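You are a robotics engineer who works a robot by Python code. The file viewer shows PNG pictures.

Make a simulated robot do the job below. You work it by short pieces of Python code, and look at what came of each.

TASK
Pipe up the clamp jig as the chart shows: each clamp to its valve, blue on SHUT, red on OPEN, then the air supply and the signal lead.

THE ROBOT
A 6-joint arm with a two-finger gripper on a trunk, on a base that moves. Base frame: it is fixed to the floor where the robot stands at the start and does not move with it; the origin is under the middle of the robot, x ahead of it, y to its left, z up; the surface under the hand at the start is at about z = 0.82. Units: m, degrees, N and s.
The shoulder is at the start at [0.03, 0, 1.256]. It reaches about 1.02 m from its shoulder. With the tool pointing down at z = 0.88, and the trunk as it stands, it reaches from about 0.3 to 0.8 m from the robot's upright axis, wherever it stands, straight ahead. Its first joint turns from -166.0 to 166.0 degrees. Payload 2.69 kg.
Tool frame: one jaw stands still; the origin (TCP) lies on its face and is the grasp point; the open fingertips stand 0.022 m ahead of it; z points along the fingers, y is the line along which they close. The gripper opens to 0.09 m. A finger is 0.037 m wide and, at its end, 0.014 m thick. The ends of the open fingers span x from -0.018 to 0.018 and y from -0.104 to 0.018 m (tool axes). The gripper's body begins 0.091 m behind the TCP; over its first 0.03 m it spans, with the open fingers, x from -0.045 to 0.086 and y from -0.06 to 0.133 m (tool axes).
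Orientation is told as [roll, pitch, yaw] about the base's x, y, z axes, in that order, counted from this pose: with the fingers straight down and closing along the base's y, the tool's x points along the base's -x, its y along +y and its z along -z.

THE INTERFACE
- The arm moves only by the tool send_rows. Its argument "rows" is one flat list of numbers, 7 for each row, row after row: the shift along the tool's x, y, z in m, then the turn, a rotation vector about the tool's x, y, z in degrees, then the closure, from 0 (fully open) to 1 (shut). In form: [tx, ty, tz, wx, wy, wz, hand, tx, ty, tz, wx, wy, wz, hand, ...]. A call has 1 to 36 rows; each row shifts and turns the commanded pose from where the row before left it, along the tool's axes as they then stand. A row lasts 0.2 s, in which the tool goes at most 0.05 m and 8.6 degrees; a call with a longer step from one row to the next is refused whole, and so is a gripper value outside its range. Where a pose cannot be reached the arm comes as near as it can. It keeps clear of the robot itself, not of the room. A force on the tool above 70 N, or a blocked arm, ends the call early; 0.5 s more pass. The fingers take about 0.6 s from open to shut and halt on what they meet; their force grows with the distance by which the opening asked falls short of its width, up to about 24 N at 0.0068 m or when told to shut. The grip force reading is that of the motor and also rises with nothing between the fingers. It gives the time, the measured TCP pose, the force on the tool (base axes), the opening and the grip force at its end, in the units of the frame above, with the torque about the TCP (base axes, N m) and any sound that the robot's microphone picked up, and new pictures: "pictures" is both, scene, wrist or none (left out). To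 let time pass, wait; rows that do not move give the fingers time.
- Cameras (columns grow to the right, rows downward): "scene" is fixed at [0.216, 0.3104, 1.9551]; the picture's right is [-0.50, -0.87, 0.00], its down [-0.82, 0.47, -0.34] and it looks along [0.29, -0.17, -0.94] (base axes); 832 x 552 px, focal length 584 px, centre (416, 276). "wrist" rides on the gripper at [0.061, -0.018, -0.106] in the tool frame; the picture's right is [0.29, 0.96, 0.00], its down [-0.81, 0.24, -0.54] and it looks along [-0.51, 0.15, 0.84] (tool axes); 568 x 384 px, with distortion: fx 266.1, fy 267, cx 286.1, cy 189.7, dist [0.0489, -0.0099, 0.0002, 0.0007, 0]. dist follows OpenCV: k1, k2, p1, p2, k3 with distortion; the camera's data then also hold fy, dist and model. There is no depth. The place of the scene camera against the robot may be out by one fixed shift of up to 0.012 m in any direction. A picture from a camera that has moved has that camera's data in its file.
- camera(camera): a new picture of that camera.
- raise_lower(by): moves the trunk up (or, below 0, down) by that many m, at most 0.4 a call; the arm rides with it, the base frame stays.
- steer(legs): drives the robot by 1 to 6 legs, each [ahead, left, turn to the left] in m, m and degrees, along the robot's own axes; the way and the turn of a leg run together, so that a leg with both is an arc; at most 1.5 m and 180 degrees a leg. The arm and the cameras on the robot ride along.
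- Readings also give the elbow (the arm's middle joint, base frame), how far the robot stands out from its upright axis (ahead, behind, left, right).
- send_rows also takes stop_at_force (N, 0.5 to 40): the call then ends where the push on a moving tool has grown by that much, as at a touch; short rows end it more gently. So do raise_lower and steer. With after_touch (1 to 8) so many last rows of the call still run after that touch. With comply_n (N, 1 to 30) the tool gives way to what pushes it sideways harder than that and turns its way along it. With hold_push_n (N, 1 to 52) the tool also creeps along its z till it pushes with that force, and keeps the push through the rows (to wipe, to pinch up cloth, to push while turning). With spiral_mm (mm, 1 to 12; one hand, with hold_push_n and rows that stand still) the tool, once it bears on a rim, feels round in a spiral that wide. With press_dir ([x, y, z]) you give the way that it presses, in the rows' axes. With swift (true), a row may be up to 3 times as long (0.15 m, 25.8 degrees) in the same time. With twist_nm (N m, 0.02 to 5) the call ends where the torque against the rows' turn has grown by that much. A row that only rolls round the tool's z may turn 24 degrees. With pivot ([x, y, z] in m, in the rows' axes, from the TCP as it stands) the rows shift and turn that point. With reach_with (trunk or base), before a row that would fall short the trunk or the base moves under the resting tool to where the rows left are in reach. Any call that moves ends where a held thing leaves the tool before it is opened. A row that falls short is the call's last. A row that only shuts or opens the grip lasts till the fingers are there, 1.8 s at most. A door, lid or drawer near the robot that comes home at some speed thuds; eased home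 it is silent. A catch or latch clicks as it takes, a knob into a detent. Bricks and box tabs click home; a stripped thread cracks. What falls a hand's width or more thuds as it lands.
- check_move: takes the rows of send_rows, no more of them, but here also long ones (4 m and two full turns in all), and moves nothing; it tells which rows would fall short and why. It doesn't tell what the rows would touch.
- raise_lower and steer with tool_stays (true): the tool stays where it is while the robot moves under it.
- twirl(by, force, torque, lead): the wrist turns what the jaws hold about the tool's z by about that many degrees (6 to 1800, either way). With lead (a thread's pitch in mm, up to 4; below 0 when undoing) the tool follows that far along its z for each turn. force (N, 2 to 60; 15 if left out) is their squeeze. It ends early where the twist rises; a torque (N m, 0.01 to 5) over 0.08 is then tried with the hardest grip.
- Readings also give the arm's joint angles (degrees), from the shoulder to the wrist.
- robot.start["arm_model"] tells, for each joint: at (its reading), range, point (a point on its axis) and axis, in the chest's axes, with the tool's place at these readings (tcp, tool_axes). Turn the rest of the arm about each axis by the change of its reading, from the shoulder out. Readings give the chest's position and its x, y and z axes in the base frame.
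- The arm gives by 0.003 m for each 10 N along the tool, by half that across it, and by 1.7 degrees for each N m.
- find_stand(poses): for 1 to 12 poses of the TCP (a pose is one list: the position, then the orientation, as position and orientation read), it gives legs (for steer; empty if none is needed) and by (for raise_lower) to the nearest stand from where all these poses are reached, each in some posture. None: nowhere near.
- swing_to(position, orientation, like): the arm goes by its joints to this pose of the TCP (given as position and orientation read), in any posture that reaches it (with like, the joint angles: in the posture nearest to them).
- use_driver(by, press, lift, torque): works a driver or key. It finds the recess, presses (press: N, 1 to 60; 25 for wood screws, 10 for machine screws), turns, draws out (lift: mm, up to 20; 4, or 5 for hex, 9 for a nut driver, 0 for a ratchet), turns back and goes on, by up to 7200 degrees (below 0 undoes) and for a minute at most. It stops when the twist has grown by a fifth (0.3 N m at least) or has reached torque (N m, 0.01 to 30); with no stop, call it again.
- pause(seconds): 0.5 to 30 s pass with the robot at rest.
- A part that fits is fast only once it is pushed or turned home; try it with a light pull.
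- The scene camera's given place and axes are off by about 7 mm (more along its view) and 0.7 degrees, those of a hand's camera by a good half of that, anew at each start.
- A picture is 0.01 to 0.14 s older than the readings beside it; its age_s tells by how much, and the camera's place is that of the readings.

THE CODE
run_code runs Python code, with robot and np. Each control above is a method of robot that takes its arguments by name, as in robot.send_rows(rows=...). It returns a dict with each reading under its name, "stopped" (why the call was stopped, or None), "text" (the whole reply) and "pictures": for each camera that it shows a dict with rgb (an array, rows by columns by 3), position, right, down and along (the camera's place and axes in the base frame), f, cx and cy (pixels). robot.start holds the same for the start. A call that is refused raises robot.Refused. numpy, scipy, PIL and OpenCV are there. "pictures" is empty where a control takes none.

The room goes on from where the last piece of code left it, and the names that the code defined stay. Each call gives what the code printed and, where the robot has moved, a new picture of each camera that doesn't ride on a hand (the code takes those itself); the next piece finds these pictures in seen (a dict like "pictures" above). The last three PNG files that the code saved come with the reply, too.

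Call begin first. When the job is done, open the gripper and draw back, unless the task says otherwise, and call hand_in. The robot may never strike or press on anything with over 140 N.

Request:
begin()

```text
The code runs in /workdir/runs/start0.
clock: 0.0
position: [0.4912, -0.2021, 1.109]
orientation: [0.0, 0.1, 0.0]
force: [0.6, 0.1, -0.3]
wrist_torque: [-0.01, 0.02, -0.01]
width: 0.0899
gripper_force: 0.1
joint angles: [23.8, 26.9, 0.0, 110.8, 0.0, 42.2, -23.8]
elbow: [0.2296, -0.0879, 1.599]
trunk travel left (down, up): [-0.325, 0.215]
robot x, y, heading: [-0.0022, -0.0021, 0.0]
stands out: [0.552, 0.27, 0.27, 0.31]
chest position: [0.0031, -0.0006, 1.2562]
chest axes: [[1.0, 0.0, -0.0027], [0.0, 1.0, 0.001], [0.0027, -0.001, 1.0]]
at 0 s; pictures: scene
```

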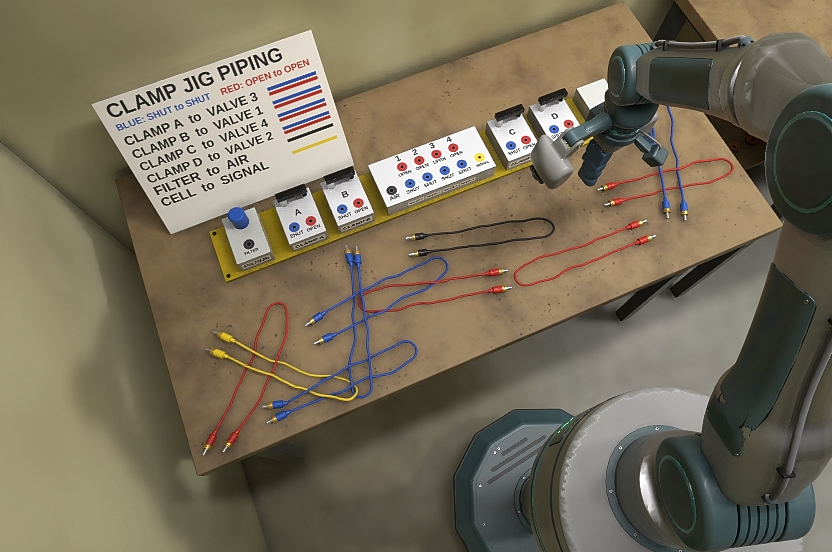

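```python
import numpy as np, cv2
from PIL import Image
s=robot.start
for k,v in s.items():
    if k!='pictures' and k!='text': print(k,v)
p=s['pictures']['scene']
print({k:v for k,v in p.items() if k!='rgb'})
im=Image.fromarray(p['rgb'])
im.crop((80,20,480,290)).resize((1600,1080),Image.LANCZOS).save('a.png')
im.crop((180,200,540,480)).resize((1440,1120),Image.LANCZOS).save('b.png')
r=robot.camera(camera='wrist')
w=r['pictures']['wrist']
print({k:v for k,v in w.items() if k!='rgb'})
Image.fromarray(w['rgb']).resize((1136,768),Image.LANCZOS).save('c.png')
```

```text
stopped None
clock 0.0
position [0.4912, -0.2021, 1.109]
orientation [0.0, 0.1, 0.0]
force [0.6, 0.1, -0.3]
wrist_torque [-0.01, 0.02, -0.01]
width 0.0899
gripper_force 0.1
joint angles [23.8, 26.9, 0.0, 110.8, 0.0, 42.2, -23.8]
elbow [0.2296, -0.0879, 1.599]
trunk travel left (down, up) [-0.325, 0.215]
robot x, y, heading [-0.0022, -0.0021, 0.0]
stands out [0.552, 0.27, 0.27, 0.31]
chest position [0.0031, -0.0006, 1.2562]
chest axes [[1.0, 0.0, -0.0027], [0.0, 1.0, 0.001], [0.0027, -0.001, 1.0]]
arm_model {'at': [23.79, 26.94, 0.0, 110.8, 0.05, 42.18, -23.83], 'range': [[-164.0, 164.0], [-84.0, 118.0], [0.0, 0.0], [2.0, 147.0], [-164.0, 164.0], [-115.0, 115.0], [-172.0, 172.0]], 'point': [[0.027, 0.0011, -0.1724], [0.0266, 0.0013, 0.0007], [0.0767, -0.0208, 0.1094], [0.226, -0.0867, 0.3451], [0.3267, -0.131, 0.2833], [0.4839, -0.2003, 0.0954], [0.4842, -0.2004, 0.0254]], 'axis': [[0.0027, -0.001, -1.0], [0.4034, 0.915, 0.0001], [0.0, 0.0, 0.0], [0.4034, 0.915, 0.0001], [0.6174, -0.2721, -0.7381], [0.404, 0.9148, 0.0007], [0.0042, -0.0011, -1.0]], 'slides': [False, False, False, False, False, False, False], 'tcp': [0.4849, -0.2006, -0.1426], 'tool_axes': [[-1.0, -0.0001, -0.0042], [-0.0001, 1.0, -0.0011], [0.0042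, -0.0011, -1.0]]}
{'position': array([0.216 , 0.3104, 1.9551]), 'right': array([-0.4989, -0.8666,  0.    ]), 'down': array([-0.8153,  0.4694, -0.3391]), 'along': array([ 0.2939, -0.1692, -0.9408]), 'f': 583.9, 'cx': 416.0, 'cy': 276.0, 'age_s': 0.044}
{'position': array([ 0.4289, -0.2218,  1.2164]), 'right': array([-0.2881,  0.9576,  0.0036]), 'down': array([0.8088, 0.2412, 0.5363]), 'along': array([ 0.5127,  0.1573, -0.844 ]), 'f': 266.1, 'cx': 286.1, 'cy': 189.7, 'fy': 267.0, 'dist': array([ 0.0489, -0.0099,  0.0002,  0.0007,  0.    ]), 'model': 'radial', 'age_s': 0.028}
at 0 s; pictures: a.png, b.png, c.png
```

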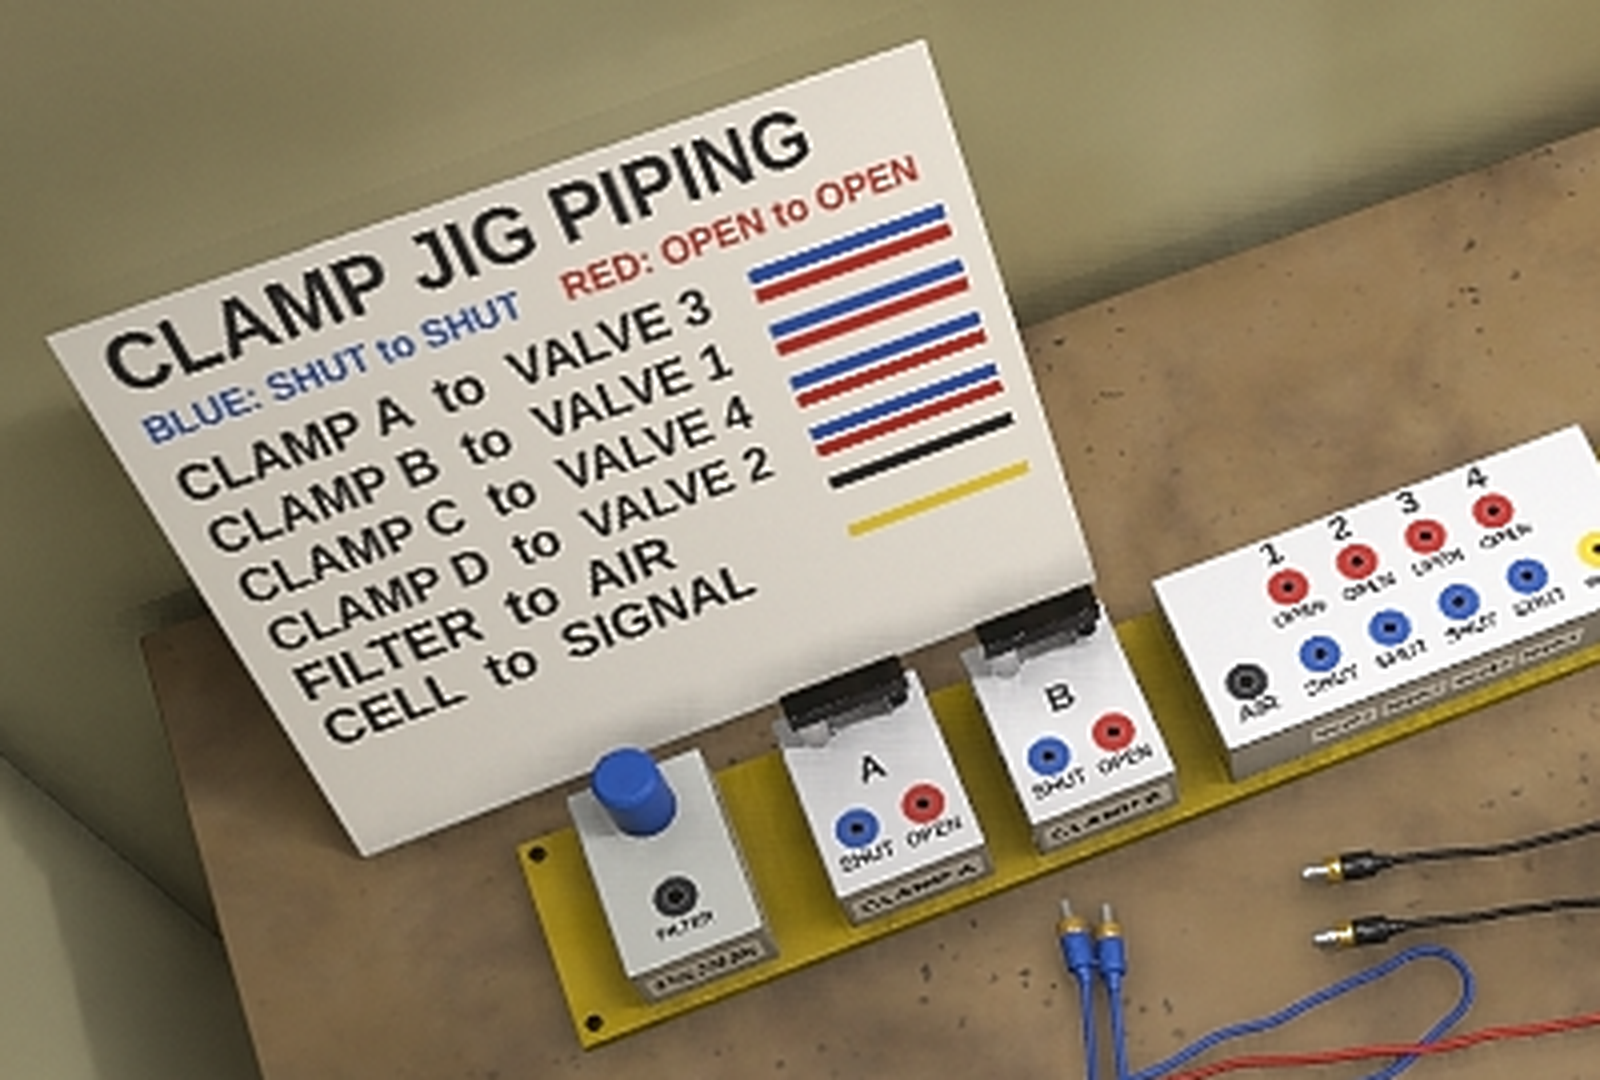

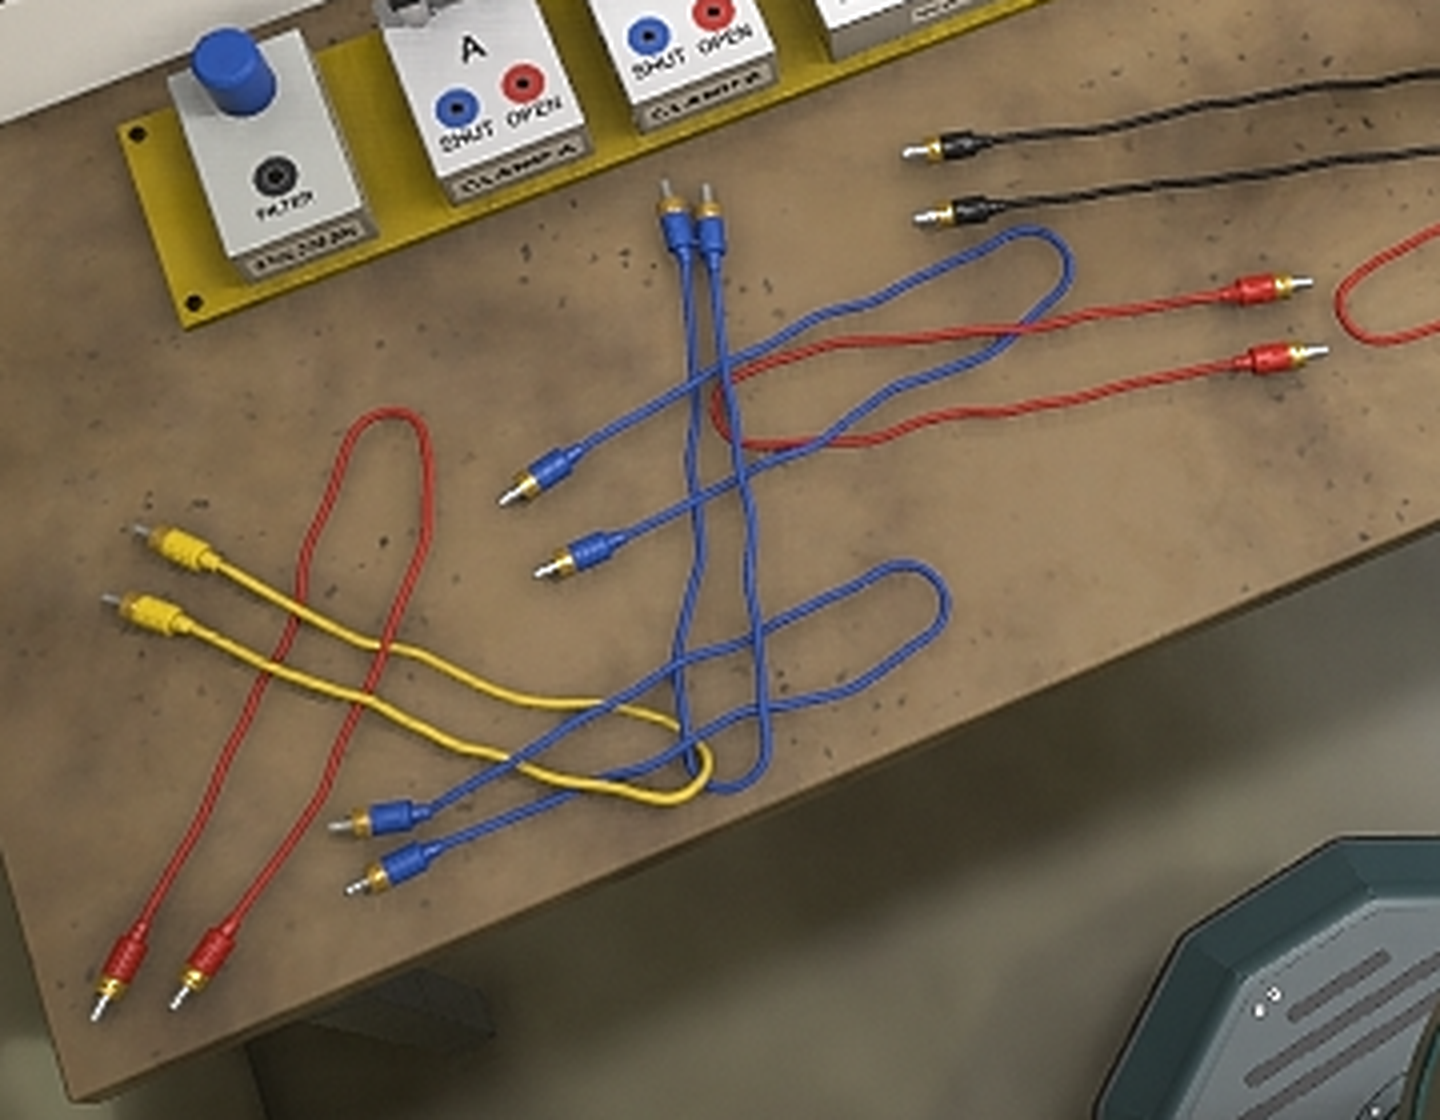

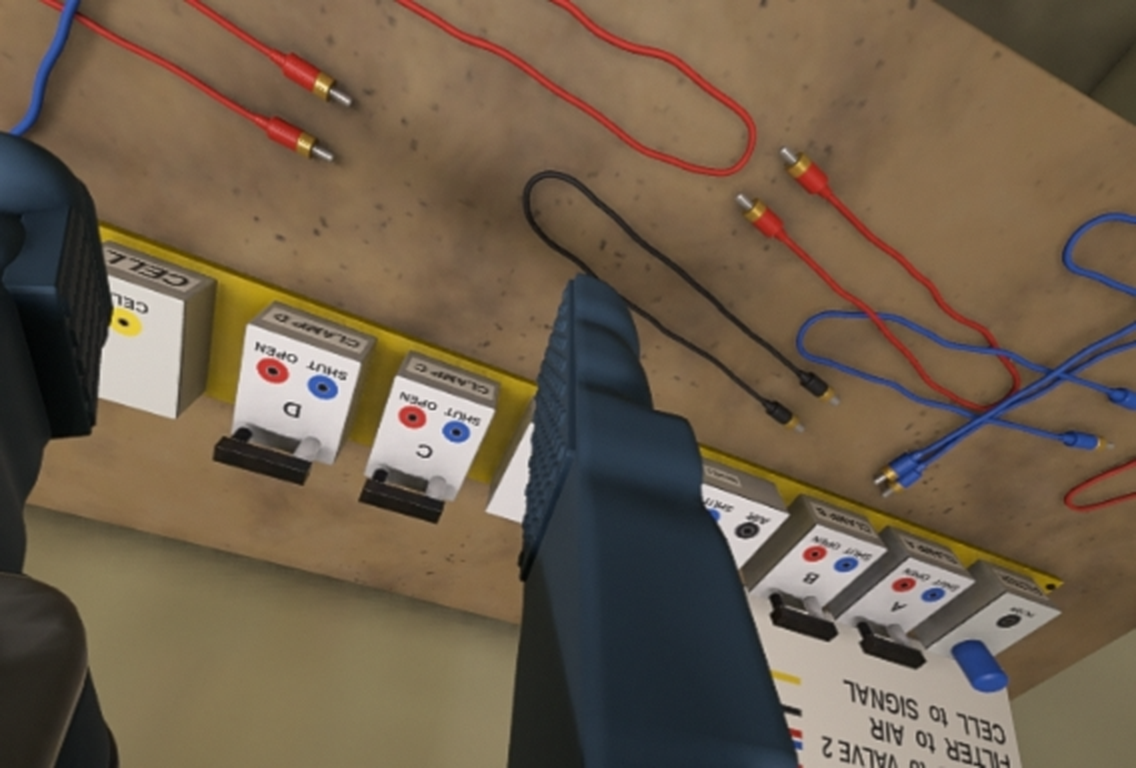

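```python
from scipy.spatial.transform import Rotation as Rot
np.set_printoptions(precision=4,suppress=True,linewidth=160)
R0=np.diag([-1.,1.,-1.])
def ori2R(o): return Rot.from_euler('xyz',o,degrees=True).as_matrix()@R0
def R2ori(R): return Rot.from_matrix(R@R0.T).as_euler('xyz',degrees=True)
def unit(v):
    v=np.array(v,float); return v/np.linalg.norm(v)
def camR(c): return np.stack([c['right'],c['down'],c['along']],1)
def camK(c): return np.array([[c['f'],0,c['cx']],[0,c.get('fy',c['f']),c['cy']],[0,0,1.]])
def ray(c,uv):
    uv=np.array(uv,float).reshape(-1,1,2)
    n=cv2.undistortPoints(uv,camK(c),np.array(c.get('dist',np.zeros(5)),float)).reshape(-1,2)
    d=np.c_[n,np.ones(len(n))]@camR(c).T
    return d/np.linalg.norm(d,axis=1,keepdims=True)
def onz(c,uv,z):
    d=ray(c,uv); o=np.array(c['position'])
    P=o+d*((z-o[2])/d[:,2])[:,None]
    return P[0] if np.ndim(uv)==1 else P
def proj(c,P):
    P1=np.array(P,float).reshape(-1,3)
    q=(P1-np.array(c['position']))@camR(c)
    x=q[:,0]/q[:,2]; y=q[:,1]/q[:,2]
    k1,k2,p1,p2,k3=c.get('dist',np.zeros(5))
    r2=x*x+y*y; f=1+k1*r2+k2*r2**2+k3*r2**3
    xd=x*f+2*p1*x*y+p2*(r2+2*x*x); yd=y*f+p1*(r2+2*y*y)+2*p2*x*y
    uv=np.c_[c['f']*xd+c['cx'],c.get('fy',c['f'])*yd+c['cy']]
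    return uv[0] if np.ndim(P)==1 else uv
sc0=robot.start['pictures']['scene']
for n,uv in dict(tFL=(198,475),tFR=(782,226),tBR=(622,3),tBL=(116,179),chartL=(171,234),chartR=(353,166),jigFL=(227,281),
  r1a=(204,454),r1b=(224,451),y1=(214,332),y2=(206,350),b1a=(263,407),b1b=(267,422),b2a=(305,326),b2b=(314,344),b3a=(346,245),b3b=(356,246),k1=(406,238),k2=(409,254),r2a=(508,271),r2b=(512,288),r3a=(647,221),r3b=(655,237),r4a=(597,189),r4b=(605,205),b4a=(668,219),b4b=(685,220)).items():
    print(n,onz(sc0,uv,0.825))
for n,uv in dict(F=(249,244),AS=(294,227),AO=(311,221),BS=(342,209),BO=(358,203),AIR=(391,190),S1=(410,183),S2=(427,177),S4=(461,164),O1=(402,167),O4=(453,148),SIG=(480,157),CS=(511,146),CO=(526,140),DS=(554,129),DO=(568,124)).items():
    print(n,onz(sc0,uv,0.87))
Image.fromarray(sc0['rgb']).crop((480,20,800,290)).resize((1280,1080),Image.LANCZOS).save('a.png')
```

```text
tFL [0.4324 0.6467 0.825 ]
tFR [ 0.2792 -0.6224  0.825 ]
tBR [ 0.937  -0.6928  0.825 ]
tBL [1.0921 0.5635 0.825 ]
chartL [0.9089 0.5085 0.825 ]
chartR [0.8621 0.0989 0.825 ]
jigFL [0.753  0.4485 0.825 ]
r1a [0.4611 0.6227 0.825 ]
r1b [0.4476 0.5884 0.825 ]
y1 [0.6668 0.5143 0.825 ]
y2 [0.641  0.5424 0.825 ]
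b1a [0.4846 0.4918 0.825 ]
b1b [0.4555 0.497  0.825 ]
b2a [0.5876 0.352  0.825 ]
b2b [0.5458 0.3529 0.825 ]
b3a [0.7022 0.1999 0.825 ]
b3b [0.6897 0.1828 0.825 ]
k1 [0.6533 0.083  0.825 ]
k2 [0.6186 0.0955 0.825 ]
r2a [ 0.4838 -0.0628  0.825 ]
r2b [ 0.4487 -0.0497  0.825 ]
r3a [ 0.4315 -0.3813  0.825 ]
r3b [ 0.3934 -0.373   0.825 ]
r4a [ 0.547  -0.3342  0.825 ]
r4b [ 0.5069 -0.3263  0.825 ]
b4a [ 0.4129 -0.423   0.825 ]
b4b [ 0.393  -0.4529  0.825 ]
F [0.7823 0.3727 0.87  ]
AS [0.7709 0.2777 0.87  ]
AO [0.7657 0.2417 0.87  ]
BS [0.7582 0.1742 0.87  ]
BO [0.7539 0.1391 0.87  ]
AIR [0.7463 0.0653 0.87  ]
S1 [0.7408 0.0228 0.87  ]
S2 [ 0.7353 -0.0153  0.87  ]
S4 [ 0.7263 -0.0936  0.87  ]
O1 [0.7824 0.0185 0.87  ]
O4 [ 0.7683 -0.0991  0.87  ]
SIG [ 0.7206 -0.1376  0.87  ]
CS [ 0.7104 -0.2096  0.87  ]
CO [ 0.7068 -0.2458  0.87  ]
DS [ 0.6996 -0.3139  0.87  ]
DO [ 0.6949 -0.3476  0.87  ]
at 0 s; pictures: a.png
```

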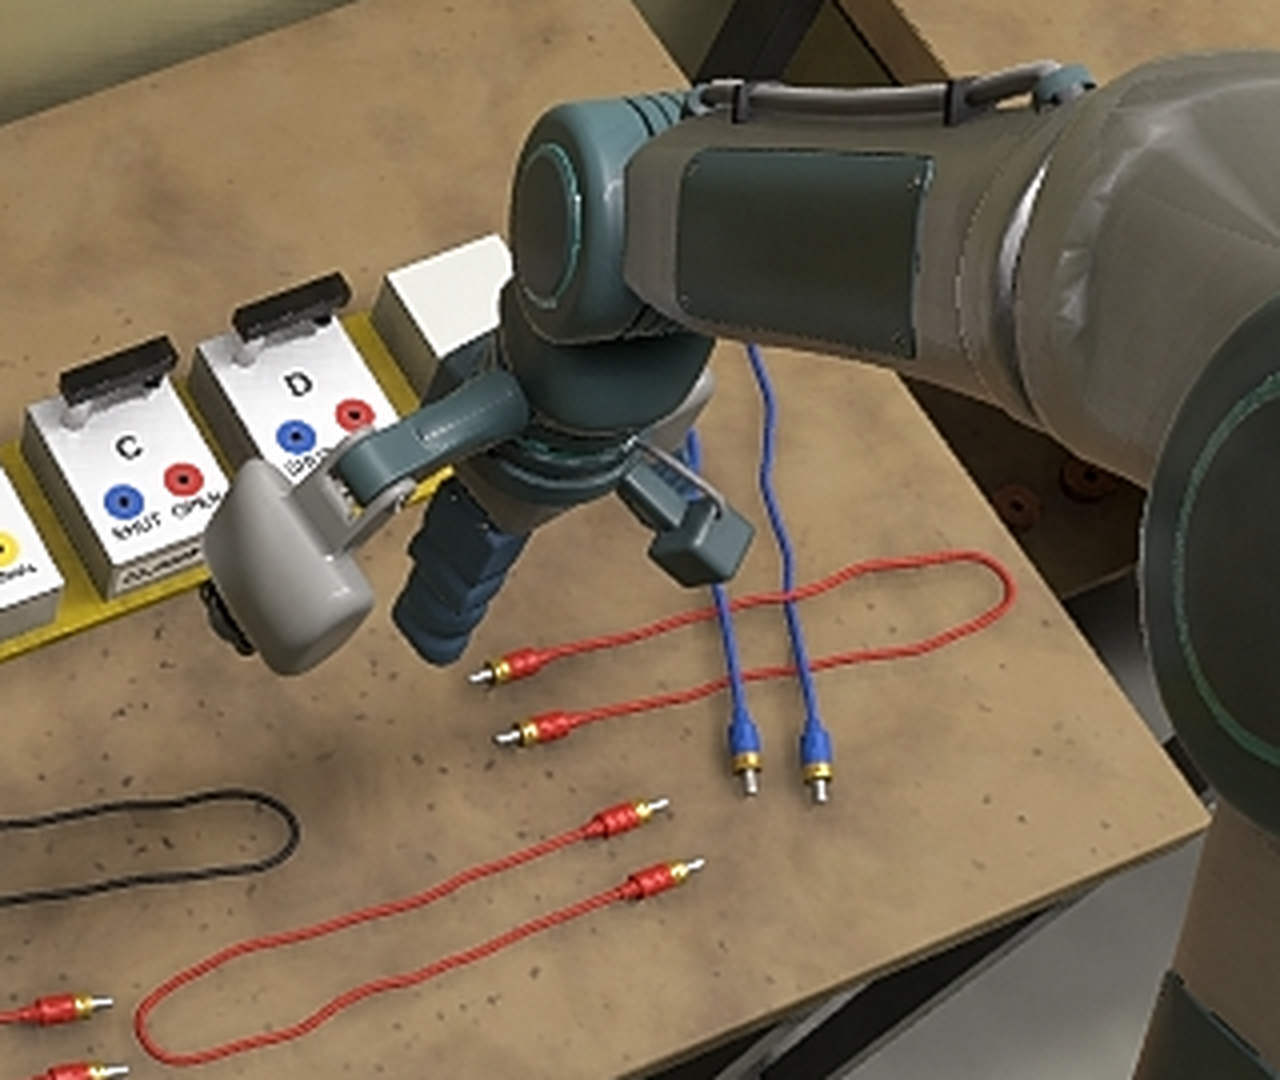

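```python
from scipy.optimize import least_squares
AM=robot.start['arm_model']
IDX=[0,1,3,4,5,6]
q_at=np.array(AM['at']); 
JP=np.array(AM['point']); JA=np.array(AM['axis']); JR=np.array(AM['range'])
TCP0=np.array(AM['tcp']); TA0=np.array(AM['tool_axes']).T
def fk(q,chest=None,full=False):
    R=np.eye(3); t=np.zeros(3); pts=[]
    for i in range(7):
        pts.append(R@JP[i]+t)
        if i==2: continue
        Ri=Rot.from_rotvec(unit(JA[i])*np.radians(q[i]-q_at[i])).as_matrix()
        t=t+R@(JP[i]-Ri@JP[i]); R=R@Ri
    cp,cR=chest if chest is not None else CH
    p=cp+cR@(R@TCP0+t); Rt=cR@R@TA0
    if full: return p,Rt,[cp+cR@x for x in pts]
    return p,Rt
ST={}
def upd(r):
    global CH
    if 'position' in r:
        ST['p']=np.array(r['position']); ST['R']=ori2R(r['orientation']); ST['q']=np.array(r['joint angles']); ST['r']=r
        CH=(np.array(r['chest position']),np.array(r['chest axes']).T)
    return r
upd(robot.start); ST['hand']=0.0
print(fk(ST['q']))
def ik(p,R,q0,chest=None):
    def f(x):
        q=np.zeros(7); q[IDX]=x
        pp,RR=fk(q,chest)
        return np.r_[(pp-p)*5,Rot.from_matrix(RR@R.T).as_rotvec()]
    lo=JR[IDX,0]; hi=JR[IDX,1]
    s=least_squares(f,np.clip(np.array(q0,float)[IDX],lo+.01,hi-.01),bounds=(lo,hi),x_scale=50.,max_nfev=60)
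    q=np.zeros(7); q[IDX]=s.x
    return q,np.linalg.norm(s.fun)
def mkrows(poses,hand,p0=None,R0_=None,dl=0.04,da=7.0):
    p=ST['p'] if p0 is None else p0; R=ST['R'] if R0_ is None else R0_
    rows=[]
    for (pt,Rt) in poses:
        pt=np.array(pt,float)
        rv=Rot.from_matrix(R.T@Rt).as_rotvec()
        n=int(max(1,np.ceil(np.linalg.norm(pt-p)/dl),np.ceil(np.degrees(np.linalg.norm(rv))/da)))
        dp=(pt-p)/n; dR=Rot.from_rotvec(rv/n).as_matrix()
        for i in range(n):
            rows.append(list(R.T@dp)+list(np.degrees(rv/n))+[hand]); R=R@dR
        p=pt
    return rows
def brief(r):
    print('t',r['clock'],'p',r['position'],'o',r['orientation'],'F',r['force'],'w',r['width'],'g',r['gripper_force'],'q',r['joint angles'],'stop',r['stopped'],{k:r[k] for k in r if 'sound' in k})
def send(rows,quiet=False,**kw):
    r=None
    for i in range(0,len(rows),36):
        r=upd(robot.send_rows(rows=[float(x) for row in rows[i:i+36] for x in row],**kw))
        ST['hand']=rows[min(i+35,len(rows)-1)][6]
        if r['stopped']: break
    if not quiet or r['stopped']: brief(r)
    return r
def go(p,R=None,hand=None,dl=0.04,da=7.0,quiet=False,**kw):
    R=ST['R'] if R is None else R
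    return send(mkrows([(p,R)],ST['hand'] if hand is None else hand,dl=dl,da=da),quiet=quiet,**kw)
LOG=[]
def wrist():
    r=robot.camera(camera='wrist'); upd(r)
    c=dict(r['pictures']['wrist']); c['tp']=ST['p'].copy(); c['tR']=ST['R'].copy(); c['q']=ST['q'].copy(); LOG.append(c); return c
def show(c,name,box=None,scale=2):
    im=Image.fromarray(c['rgb'] if isinstance(c,dict) else c)
    if box is not None: im=im.crop(tuple(int(b) for b in box))
    im.resize((int(im.width*scale),int(im.height*scale)),Image.LANCZOS).save(name)
r=robot.camera(camera='wrist'); print(r.keys()); print(r['text'])
r=go([0.56,-0.05,1.06],ori2R([0,0,0]))
print(r['text'])
c=wrist(); show(c,'a.png')
```

```text
(array([ 0.4875, -0.2013,  1.1124]), array([[-1.    , -0.0001,  0.0016],
       [-0.    ,  1.    , -0.0008],
       [-0.0016, -0.0008, -1.    ]]))
dict_keys(['stopped', 'text', 'taken', 'pictures'])
taken
t 2.1 p [0.5576, -0.0481, 1.061] o [0.0, 0.1, 0.0] F [-0.8, 0.5, 0.1] w 0.0899 g 0.0 q [5.3, 34.4, 0.0, 106.9, 0.1, 38.7, -5.4] stop None {}
clock: 2.1
position: [0.5576, -0.0481, 1.061]
orientation: [0.0, 0.1, 0.0]
force: [-0.8, 0.5, 0.1]
wrist_torque: [0.01, 0.02, -0.03]
width: 0.0899
gripper_force: 0.0
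joint angles: [5.3, 34.4, 0.0, 106.9, 0.1, 38.7, -5.4]
elbow: [0.2928, -0.0234, 1.5684]
joints allow a turn about the tool's z of: [170.0, -160.0]
trunk travel left (down, up): [-0.325, 0.215]
robot x, y, heading: [-0.0022, -0.0021, 0.0]
stands out: [0.612, 0.27, 0.27, 0.27]
chest position: [0.0039, -0.0007, 1.2558]
chest axes: [[1.0, 0.0001, -0.0031], [-0.0001, 1.0, 0.0003], [0.0031, -0.0003, 1.0]]
at 2 s; pictures: scene, a.png
```

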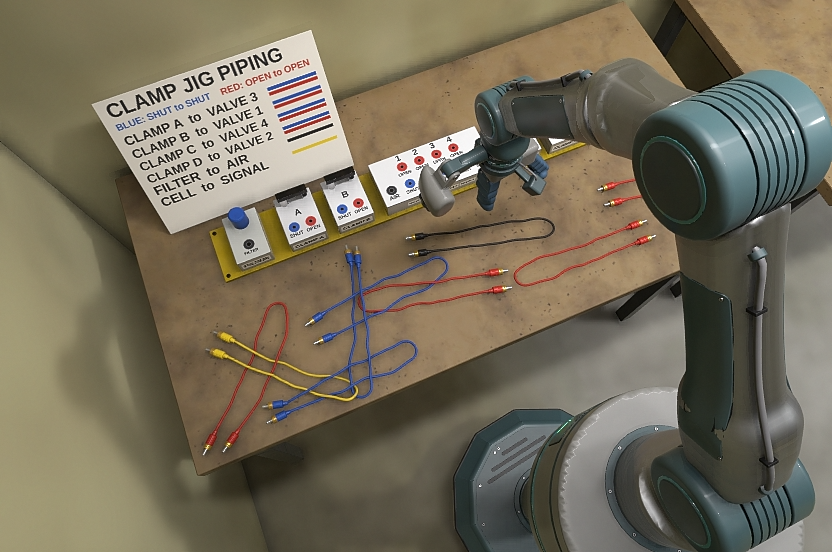

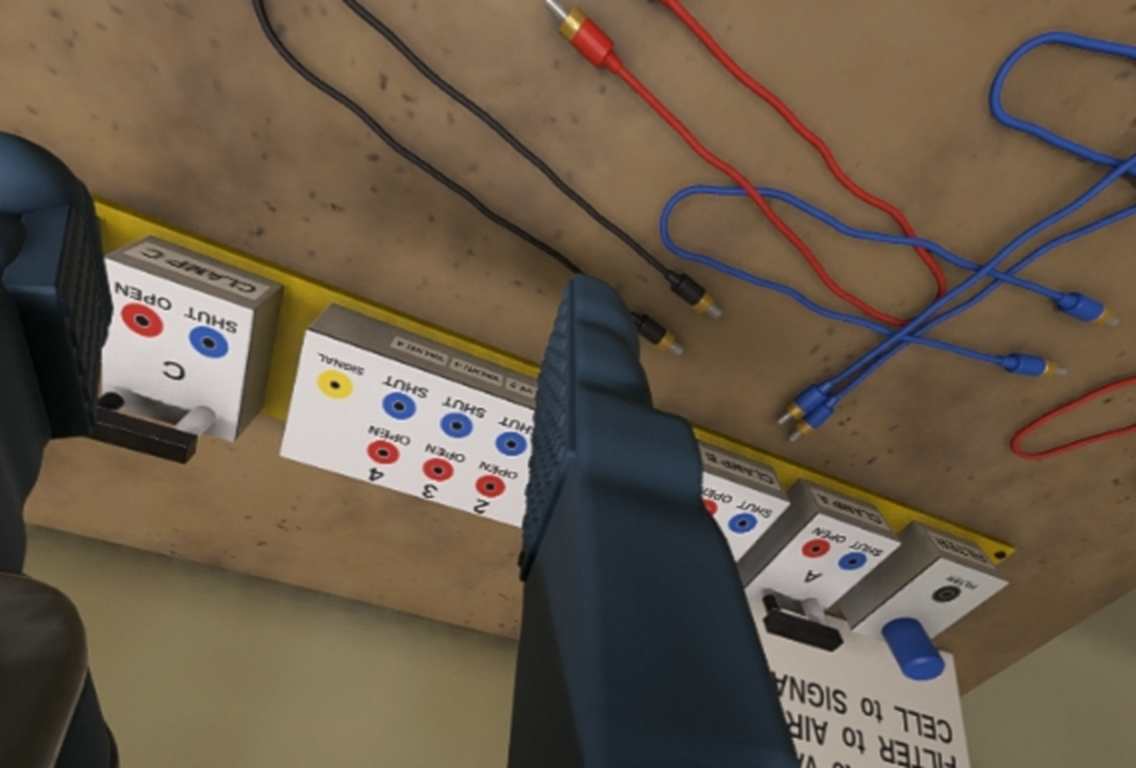

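```python
views=[([0.66,0.0,0.99],[0,0,0]),([0.66,0.10,0.99],[0,0,0]),([0.66,0.22,0.99],[0,0,0]),([0.66,0.36,0.99],[0,0,0]),
([0.68,0.40,0.98],[0,-15,25]),([0.68,0.24,0.98],[0,-15,-25]),([0.70,0.08,0.97],[0,-20,25]),([0.70,-0.02,0.97],[0,-20,-30]),
([0.68,-0.12,0.97],[0,0,0]),([0.66,-0.22,0.97],[0,-20,20]),([0.64,-0.32,0.97],[0,0,0]),([0.64,-0.42,0.97],[0,-15,-30]),([0.60,-0.25,1.0],[0,10,-50]),([0.72,-0.05,0.98],[0,15,50])]
CAL=[]
for p,o in views:
    q,e=ik(np.array(p),ori2R(o),ST['q']); print(q.round(0),round(e,4))
    if e>1e-3: continue
    r=go(p,ori2R(o),quiet=True)
    print('   ',np.array(r['position'])-p,np.array(r['orientation'])-o, (fk(ST['q'])[0]-ST['p']))
    CAL.append(wrist())
def mosaic(ims,name,cols=3,scale=1):
    ims=[i['rgb'] if isinstance(i,dict) else i for i in ims]
    h,w=ims[0].shape[:2]; rows=(len(ims)+cols-1)//cols
    M=np.zeros((rows*h,cols*w,3),np.uint8)
    for k,i in enumerate(ims): M[k//cols*h:(k//cols+1)*h,k%cols*w:(k%cols+1)*w]=i
    show(M,name,scale=scale)
mosaic(CAL[:9],'a.png'); mosaic(CAL[9:],'b.png')
```

```text
[ 0. 52.  0. 85.  0. 43. -0.] 0.0
    [-0.0013 -0.0022  0.0004] [0. 0. 0.] [-0.0018 -0.0002  0.0031]
[-9. 53.  0. 83.  0. 44.  9.] 0.0
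    [ 0.0034 -0.001   0.0009] [ 0.1 -0.1  0. ] [-0.0031  0.0004  0.003 ]
[-19.  56.   0.  75.   0.  48.  19.] 0.0
    [-0.0012  0.0017 -0.0007] [-0.4  0.  -0.2] [-0.0017 -0.0003  0.0013]
[-30.  65.   0.  57.   0.  58.  30.] 0.0
    [-0.0001 -0.0002 -0.0009] [-0.1 -0.2 -0.1] [-0.0028  0.0026 -0.    ]
[-32.  62.   0.  65.  -3.  38.   9.] 0.0
    [-0.0009  0.0016  0.0017] [0.3 0.2 0.4] [-0.0025  0.0012  0.0008]
[-24.  56.   0.  80. -19.  36.  64.] 0.0
    [-0.0007 -0.0021  0.0014] [ 0.4 -0.2 -0.5] [-0.0014  0.0009  0.0018]
[ -4.  52.   0.  92.  23.  19. -42.] 0.0
    [-0.0003 -0.0017 -0.0017] [ 0.1 -0.1  0.2] [-0.0023  0.0016  0.0028]
[ -2.  52.   0.  91. -29.  22.  58.] 0.0
    [0.0022 0.0029 0.0009] [-0.3  0.2 -0.1] [-0.0028  0.0001  0.0022]
[ 11.  58.   0.  77.   0.  46. -11.] 0.0
    [-0.0017 -0.0021 -0.0011] [ 0.4 -0.2  0.5] [-0.0018  0.0013  0.0018]
[ 24.  53.   0.  90.  33.  26. -73.] 0.0
    [-0.0008  0.0014  0.0016] [-0.1  0.1 -0.2] [-0.0025  0.0011  0.0017]
[ 28.  61.   0.  68.   0.  50. -28.] 0.0
    [ 0.001   0.0005 -0.0013] [-0.3  0.1 -0.3] [-0.0031  0.001   0.0037]
[35. 61.  0. 71.  2. 33. -7.] 0.0
    [-0.0003  0.0004  0.003 ] [ 0.3 -0.2  0.1] [-0.0026  0.0017  0.0032]
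[25. 55.  0. 77.  5. 57. 22.] 0.0
    [ 0.001  -0.0009 -0.0007] [-0.2  0.3  0. ] [-0.0029  0.0008  0.0012]
[  0.  67.   0.  54. -12.  68. -45.] 0.0
    [ 0.0016  0.     -0.0026] [-0.2  0.2 -0.1] [-0.004   0.0009  0.0027]
at 30 s; pictures: scene, a.png, b.png
```

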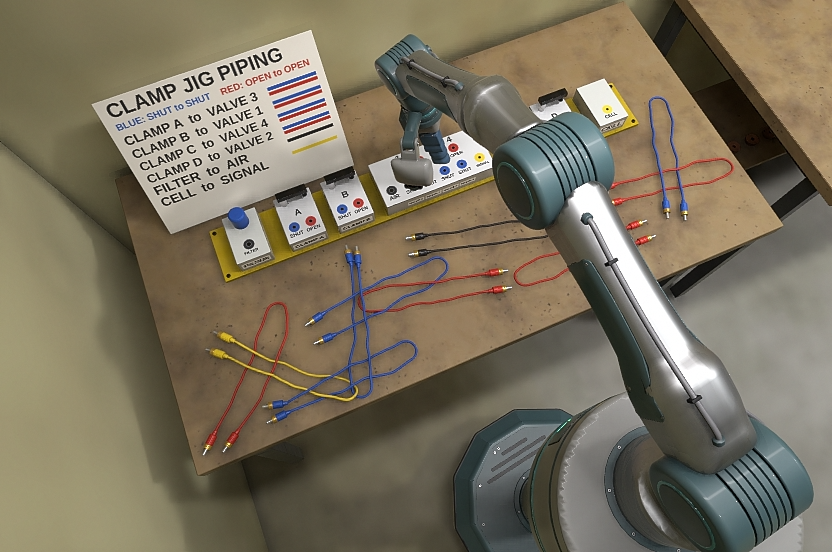

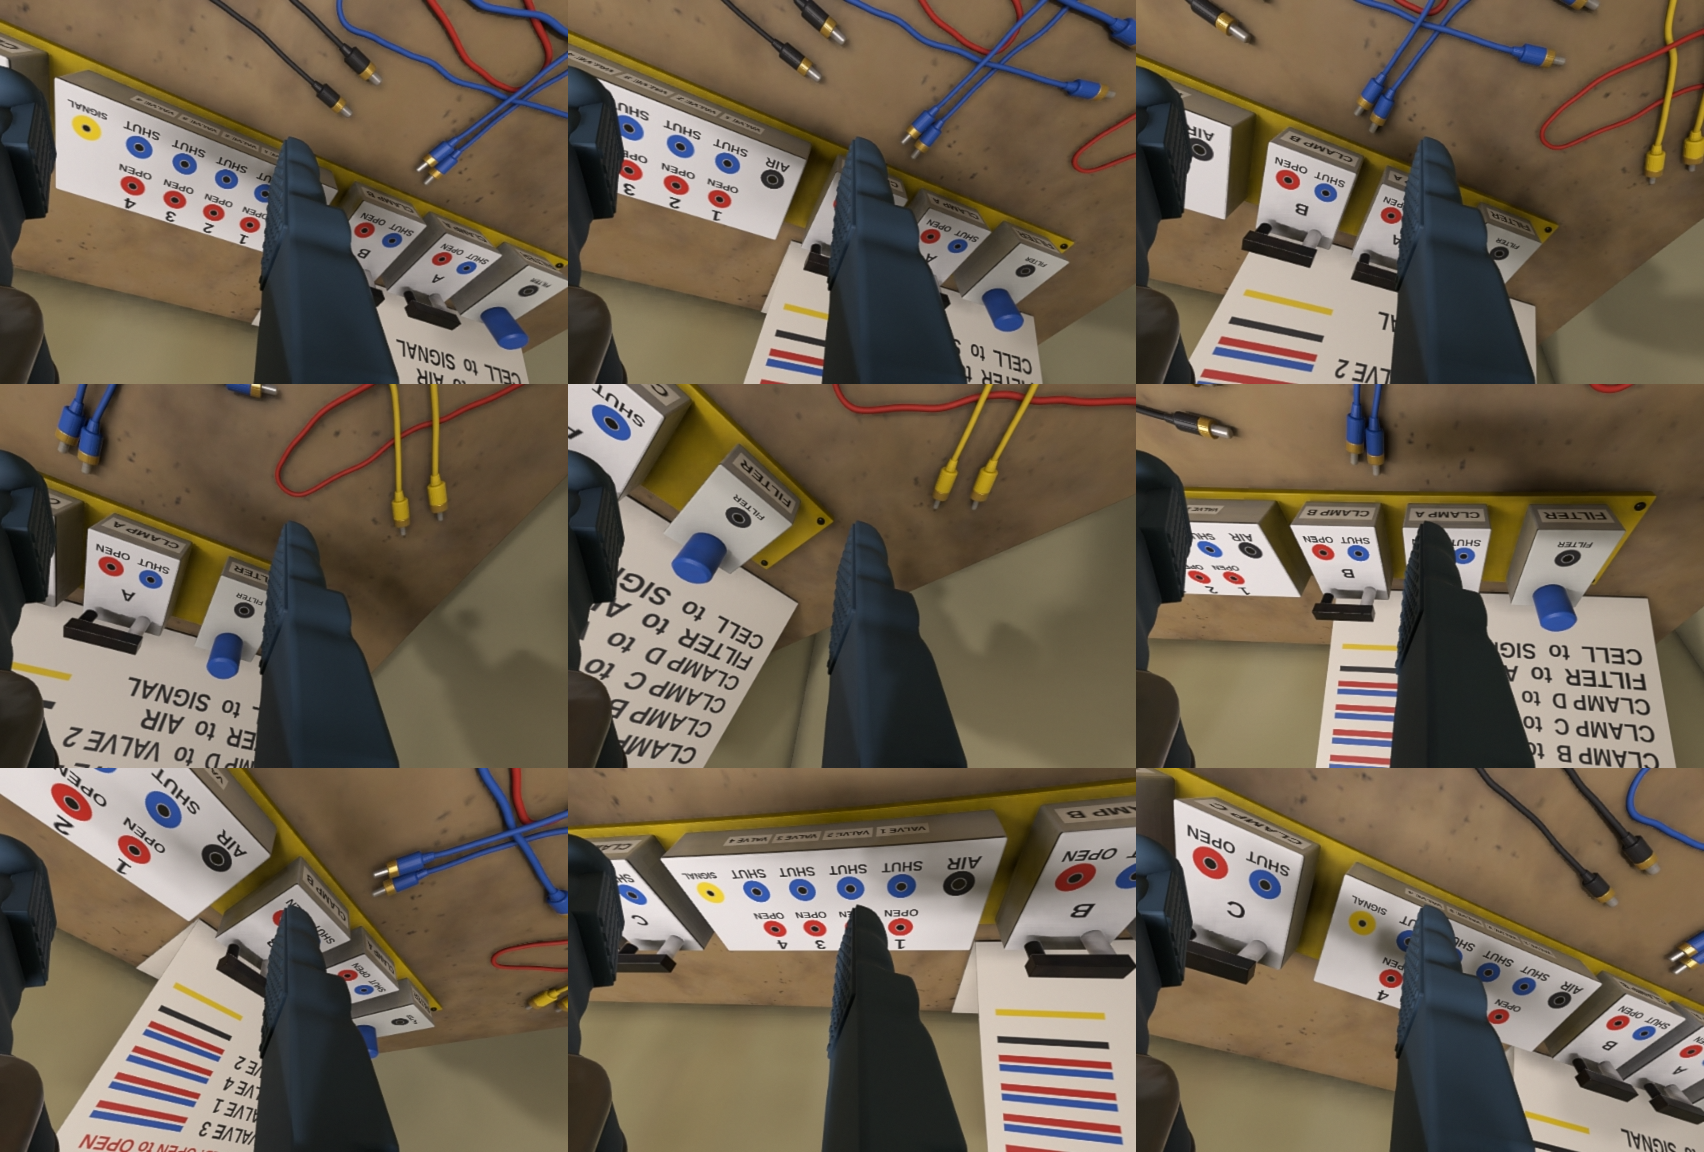

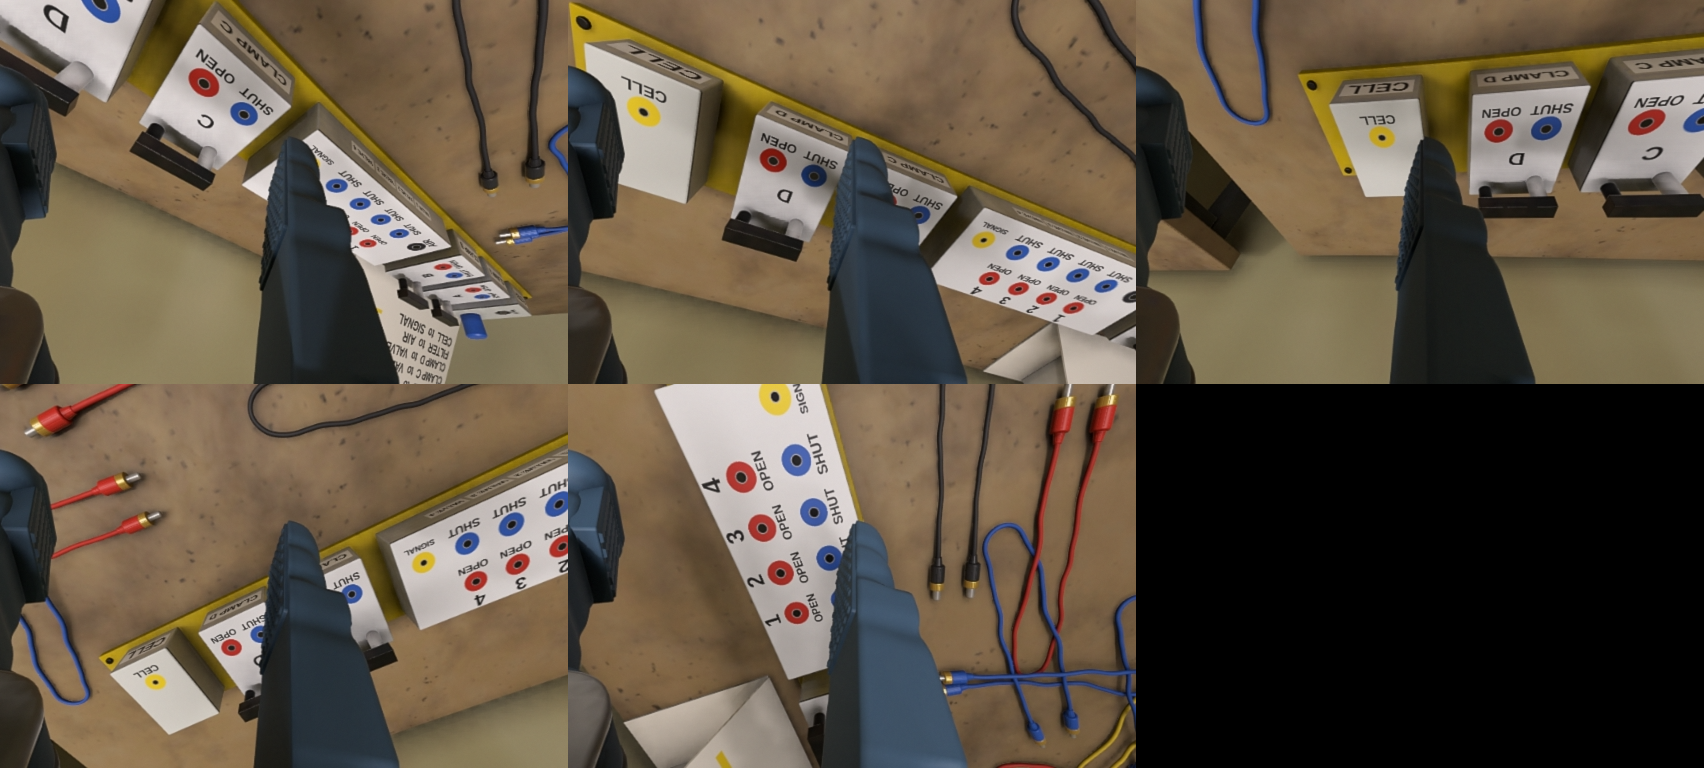

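```python
S0={}
for n,uv in dict(F=(249,244),AS=(294,227),AO=(311,221),BS=(342,209),BO=(358,203),AIR=(391,190),S1=(410,183),S2=(427,177),S3=(444.5,170.5),S4=(461,164),O1=(402,167),O2=(419,160.5),O3=(436,154),O4=(453,148),SIG=(480,157),CS=(511,146),CO=(526,140),DS=(554,129),DO=(568,124),CELL=(608,110)).items():
    S0[n]=onz(sc0,uv,0.87)
COL={n:('k' if n in('F','AIR') else 'y' if n in('SIG','CELL') else 'r' if 'O' in n else 'b') for n in S0}
def masks(rgb):
    f=rgb.astype(np.float32); R,G,B=f[...,0],f[...,1],f[...,2]
    return dict(r=(R>1.7*G)&(R>1.7*B)&(R>70), b=(B>1.35*R)&(B>1.2*G)&(B>75), y=(R>1.7*B)&(G>1.5*B)&(R>130)&(G>0.72*R), k=(f.max(2)<105))
def rings(c,up=4):
    rgb=cv2.resize(c['rgb'],None,fx=up,fy=up,interpolation=cv2.INTER_CUBIC)
    out=[]
    for col,m in masks(rgb).items():
        cs,_=cv2.findContours(m.astype(np.uint8),cv2.RETR_EXTERNAL,cv2.CHAIN_APPROX_NONE)
        for k in cs:
            A=cv2.contourArea(k)
            if A<60*up*up or A>2500*up*up: continue
            pts=(k[:,0].astype(float)+0.5)/up-0.5
            if pts[:,0].min()<1 or pts[:,1].min()<1 or pts[:,0].max()>c['rgb'].shape[1]-2 or pts[:,1].max()>c['rgb'].shape[0]-2: continue
            (x,y),(a,b),t=cv2.fitEllipse(pts.astype(np.float32))
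            t=np.radians(t); d=pts-[x,y]
            u=(d@[np.cos(t),np.sin(t)])/(a/2); v=(d@[-np.sin(t),np.cos(t)])/(b/2)
            e=np.sqrt(np.mean((np.hypot(u,v)-1)**2))
            if e<0.035 and min(a,b)/max(a,b)>0.4: out.append(dict(col=col,uv=np.array([x,y]),pts=pts,e=e,size=(a,b)))
    return out
OBS=[]
for i,c in enumerate(CAL):
    for g in rings(c):
        P=onz(c,g['uv'],0.87)
        cand=[(np.linalg.norm(P-S0[n]),n) for n in S0 if COL[n]==g['col']]
        d,n=min(cand)
        if d<0.018: OBS.append((i,n,g))
        print(i,n,round(d,4),g['uv'].round(1),round(g['e'],3),end=' | ')
    print()
```

```text
0 AO 0.0192 [441.5 258.3] 0.014 | 0 BO 0.021 [364.  229.6] 0.009 | 0 O2 0.0207 [249.5 224.3] 0.011 | 0 O3 0.0193 [213.3 212.1] 0.009 | 0 O4 0.0184 [174.3 199.2] 0.009 | 0 O4 0.027 [132.2 185.3] 0.008 | 0 AS 0.0189 [466.  267.4] 0.012 | 0 BS 0.0202 [391.6 239.9] 0.011 | 0 S3 0.0196 [226.  178.7] 0.01 | 0 S4 0.0173 [184.2 163.5] 0.008 | 0 S4 0.0262 [138.8 146.8] 0.008 | 0 SIG 0.0247 [ 86.1 127.4] 0.007 | 0 F 0.1937 [467.3 364.5] 0.022 | 0 F 0.0177 [527.9 290.4] 0.014 | 
1 AO 0.022 [362.  235.8] 0.011 | 1 O2 0.0185 [151.2 198.5] 0.008 | 1 O3 0.0172 [107.8 184.6] 0.009 | 1 AS 0.0216 [389.1 245.6] 0.011 | 1 S2 0.0179 [159.1 162.8] 0.008 | 1 S3 0.0173 [112.1 145.9] 0.007 | 1 F 0.193 [406.4 349.9] 0.026 | 1 F 0.0201 [456.9 270.4] 0.012 | 1 AIR 0.0252 [204.  178.8] 0.012 | 
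2 AO 0.0223 [254.8 214.9] 0.016 | 2 BO 0.0244 [151.5 179.3] 0.01 | 2 BS 0.0234 [189.3 192.2] 0.007 | 
3 AO 0.0257 [110.6 182. ] 0.008 | 3 AS 0.0251 [150.3 194.9] 0.008 | 3 F 0.3516 [180.3 369.6] 0.019 | 3 F 0.2606 [201.3 343.7] 0.018 | 3 F 0.1921 [227.4 322.1] 0.02 | 3 F 0.023 [243.8 225.8] 0.01 | 
4 AS 0.0273 [42.8 38. ] 0.006 | 4 F 0.5505 [ 26.3 281.9] 0.016 | 4 F 0.3897 [ 48.3 255.1] 0.018 | 4 F 0.2809 [ 82.7 236.2] 0.016 | 4 F 0.2029 [121.5 223.5] 0.019 | 4 F 0.0253 [170. 133.] 0.009 | 4 F 0.1183 [43.1 39.1] 0.019 | 
5 O2 0.0139 [ 97.2 193.5] 0.016 | 5 BO 0.0265 [186.6 167.7] 0.01 | 5 BS 0.0251 [221.8 168.6] 0.011 | 5 S2 0.0131 [ 73.5 164.7] 0.012 | 5 F 0.5429 [392.4 337.8] 0.015 | 5 F 0.3795 [390.9 312.2] 0.019 | 5 F 0.2716 [400.9 288.7] 0.02 | 5 F 0.1945 [418.6 266.4] 0.017 | 5 F 0.0199 [431.2 173.7] 0.009 | 5 AIR 0.0287 [113.9 165.8] 0.012 | 
6 O2 0.0212 [133.8  81.1] 0.008 | 6 O3 0.0198 [71.1 33.7] 0.006 | 6 AS 0.0206 [363.5 221.5] 0.015 | 6 S2 0.0206 [162.9  41.2] 0.005 | 6 AIR 0.0235 [216.3  89.6] 0.006 | 6 AIR 0.0648 [159.1  79.5] 0.021 | 6 AIR 0.0644 [163.   42.2] 0.019 | 6 AIR 0.1184 [71.3 34.9] 0.017 | 6 AIR 0.1007 [99.4 31.5] 0.019 | 
7 O4 0.0285 [206.6 160.3] 0.01 | 7 O4 0.0149 [246.4 159.8] 0.009 | 7 O2 0.0178 [332.  158.5] 0.012 | 7 BO 0.0198 [507.  108.8] 0.006 | 7 CS 0.0319 [ 63.5 126.1] 0.021 | 7 S4 0.0281 [188.2 122.9] 0.008 | 7 S4 0.0139 [233.9 121.4] 0.007 | 7 S3 0.0167 [282.1 119.6] 0.008 | 7 S2 0.0176 [333.1 117.5] 0.007 | 7 SIG 0.0269 [142.1 124.2] 0.007 | 7 AIR 0.0647 [332.9 118.3] 0.03 | 7 AIR 0.0677 [540.7  85.4] 0.019 | 
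8 AO 0.0198 [554.5 282.9] 0.015 | 8 BO 0.0209 [481.5 254.4] 0.01 | 8 O2 0.0195 [361.9 248.1] 0.021 | 8 O4 0.025 [254.5 210.1] 0.01 | 8 CO 0.0266 [73.9 94.3] 0.006 | 8 BS 0.0203 [507.6 264.6] 0.012 | 8 S2 0.0195 [387.7 217.9] 0.008 | 8 CS 0.0265 [128.5 115.9] 0.006 | 8 SIG 0.0228 [225.8 154.6] 0.007 | 8 AIR 0.0214 [423.  231.7] 0.009 | 8 AIR 0.303 [128.6 116.6] 0.017 | 8 AIR 0.3397 [73.9 95.1] 0.018 | 8 AIR 0.3286 [92.6 78.9] 0.018 | 
9 O1 0.0215 [367.5 242.9] 0.034 | 9 CO 0.0244 [203.5  82.1] 0.006 | 9 S1 0.0189 [398.7 233.1] 0.015 | 9 S2 0.0209 [380.4 219.1] 0.013 | 9 S4 0.021 [359.7 203.3] 0.013 | 9 S4 0.0225 [336.3 185.3] 0.011 | 9 CS 0.0244 [243.6 113.4] 0.006 | 9 AIR 0.3366 [203.5  83.2] 0.018 | 9 AIR 0.3255 [228.9  78. ] 0.014 | 
10 O1 0.0185 [505.  307.5] 0.014 | 10 O2 0.0193 [478.  298.1] 0.016 | 10 O3 0.0198 [450.1 288.3] 0.014 | 10 O4 0.0209 [420.9 278.1] 0.013 | 10 DO 0.0264 [204.8 159.9] 0.008 | 10 S1 0.0161 [537.6 285.6] 0.013 | 10 S2 0.0183 [509.3 274.9] 0.01 | 10 S3 0.0186 [479.8 263.8] 0.01 | 10 S4 0.0201 [449.  252.1] 0.01 | 10 SIG 0.0184 [415.1 239.4] 0.01 | 10 CELL 0.0277 [ 75.2 111.1] 0.006 | 10 AIR 0.4311 [223.3 148.1] 0.021 | 10 AIR 0.5772 [15.4 22.5] 0.017 | 
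11 DO 0.027 [362.2 130.5] 0.008 | 11 CO 0.0226 [510.2 121.8] 0.007 | 11 DS 0.0243 [409.9 127.8] 0.006 | 11 CELL 0.0279 [245.5 136.5] 0.007 | 11 AIR 0.336 [510.  122.7] 0.021 | 11 AIR 0.4322 [379.5 111.2] 0.022 | 11 AIR 0.3255 [540.5 100. ] 0.024 | 11 AIR 0.5868 [175.6  84.8] 0.018 | 
12 DO 0.0281 [231.  263.1] 0.011 | 12 O4 0.0227 [475.5 196.7] 0.007 | 12 O4 0.018 [517.2 179.7] 0.008 | 12 S4 0.0226 [466.8 159.1] 0.007 | 12 S4 0.018 [511.  139.9] 0.007 | 12 CELL 0.028 [155.1 297.5] 0.009 | 12 SIG 0.0207 [423.2 178.1] 0.007 | 
13 O1 0.022 [228.3 228.6] 0.008 | 13 O3 0.022 [212.2 188.4] 0.007 | 13 O4 0.0214 [193.8 143.6] 0.008 | 13 O4 0.024 [172.8  92.7] 0.006 | 13 S2 0.0217 [260.9 173.7] 0.021 | 13 S4 0.0204 [245.4 127.8] 0.007 | 13 S4 0.0233 [227.9  75.7] 0.007 | 13 AIR 0.1745 [199.8 101.2] 0.027 | 13 AIR 0.1894 [172.7  92.9] 0.018 | 13 AIR 0.1819 [228.1  76. ] 0.016 |
at 30 s; pictures: none, as the robot has not moved
```

```python
RG=[rings(c) for c in CAL]
best=None
for z in np.arange(0.84,0.90,0.005):
    S={n:onz(sc0,proj(sc0,S0[n]),z) for n in S0}
    D=[]
    for c,gs in zip(CAL,RG):
        for g in gs:
            if g['col']=='k': continue
            P=onz(c,g['uv'],z)
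            for n in S:
                if COL[n]==g['col'] and np.linalg.norm(P-S[n])<0.04: D.append(P-S[n])
    D=np.array(D); cnt=[(np.linalg.norm(D-d,axis=1)<0.004).sum() for d in D]; k=np.argmax(cnt)
    print(round(z,3),cnt[k],D[k])
    if best is None or cnt[k]>best[0]: best=(cnt[k],z,{n:S[n]+D[k] for n in S})
_,zz,S1=best
OBS=[]
for i,(c,gs) in enumerate(zip(CAL,RG)):
    for g in gs:
        P=onz(c,g['uv'],zz)
        d,n=min([(np.linalg.norm(P-S1[n]),n) for n in S1 if COL[n]==g['col']])
        if d<0.013 and g['e']<0.02: OBS.append((i,n,g))
print(len(OBS))
# camera nominal pose in tool frame vs readings
for c in CAL[:6]:
    print(c['tR'].T@(c['position']-c['tp']), Rot.from_matrix(c['tR'].T@camR(c)).as_rotvec(degrees=True))
```

```text
0.84 8 [ 0.0177  0.0215 -0.    ]
0.845 9 [ 0.0146 -0.0175  0.    ]
0.85 12 [ 0.0061 -0.0285  0.    ]
0.855 11 [ 0.0105 -0.0275  0.    ]
0.86 14 [ 0.0067 -0.0232 -0.    ]
0.865 23 [ 0.0062 -0.0217  0.    ]
0.87 44 [ 0.0066 -0.021   0.    ]
0.875 60 [ 0.0057 -0.0249  0.    ]
0.88 28 [ 0.003  -0.0252 -0.    ]
0.885 24 [ 0.0016 -0.0246  0.    ]
0.89 18 [ 0.0006 -0.0261  0.    ]
0.895 23 [-0.0002 -0.024   0.    ]
0.9 16 [-0.0008 -0.025  -0.    ]
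92
[ 0.0605 -0.0177 -0.1068] [-27.8148 -20.6499  71.2521]
[ 0.0616 -0.0191 -0.1062] [-27.9486 -20.8205  71.1432]
[ 0.0619 -0.0186 -0.1051] [-27.907  -20.6433  71.1292]
[ 0.0619 -0.0173 -0.1053] [-27.7242 -20.6981  71.0986]
[ 0.0605 -0.0187 -0.1062] [-27.8196 -20.8123  71.2656]
[ 0.0611 -0.0181 -0.1059] [-27.853 -20.652  71.02 ]
at 30 s; pictures: none, as the robot has not moved
```

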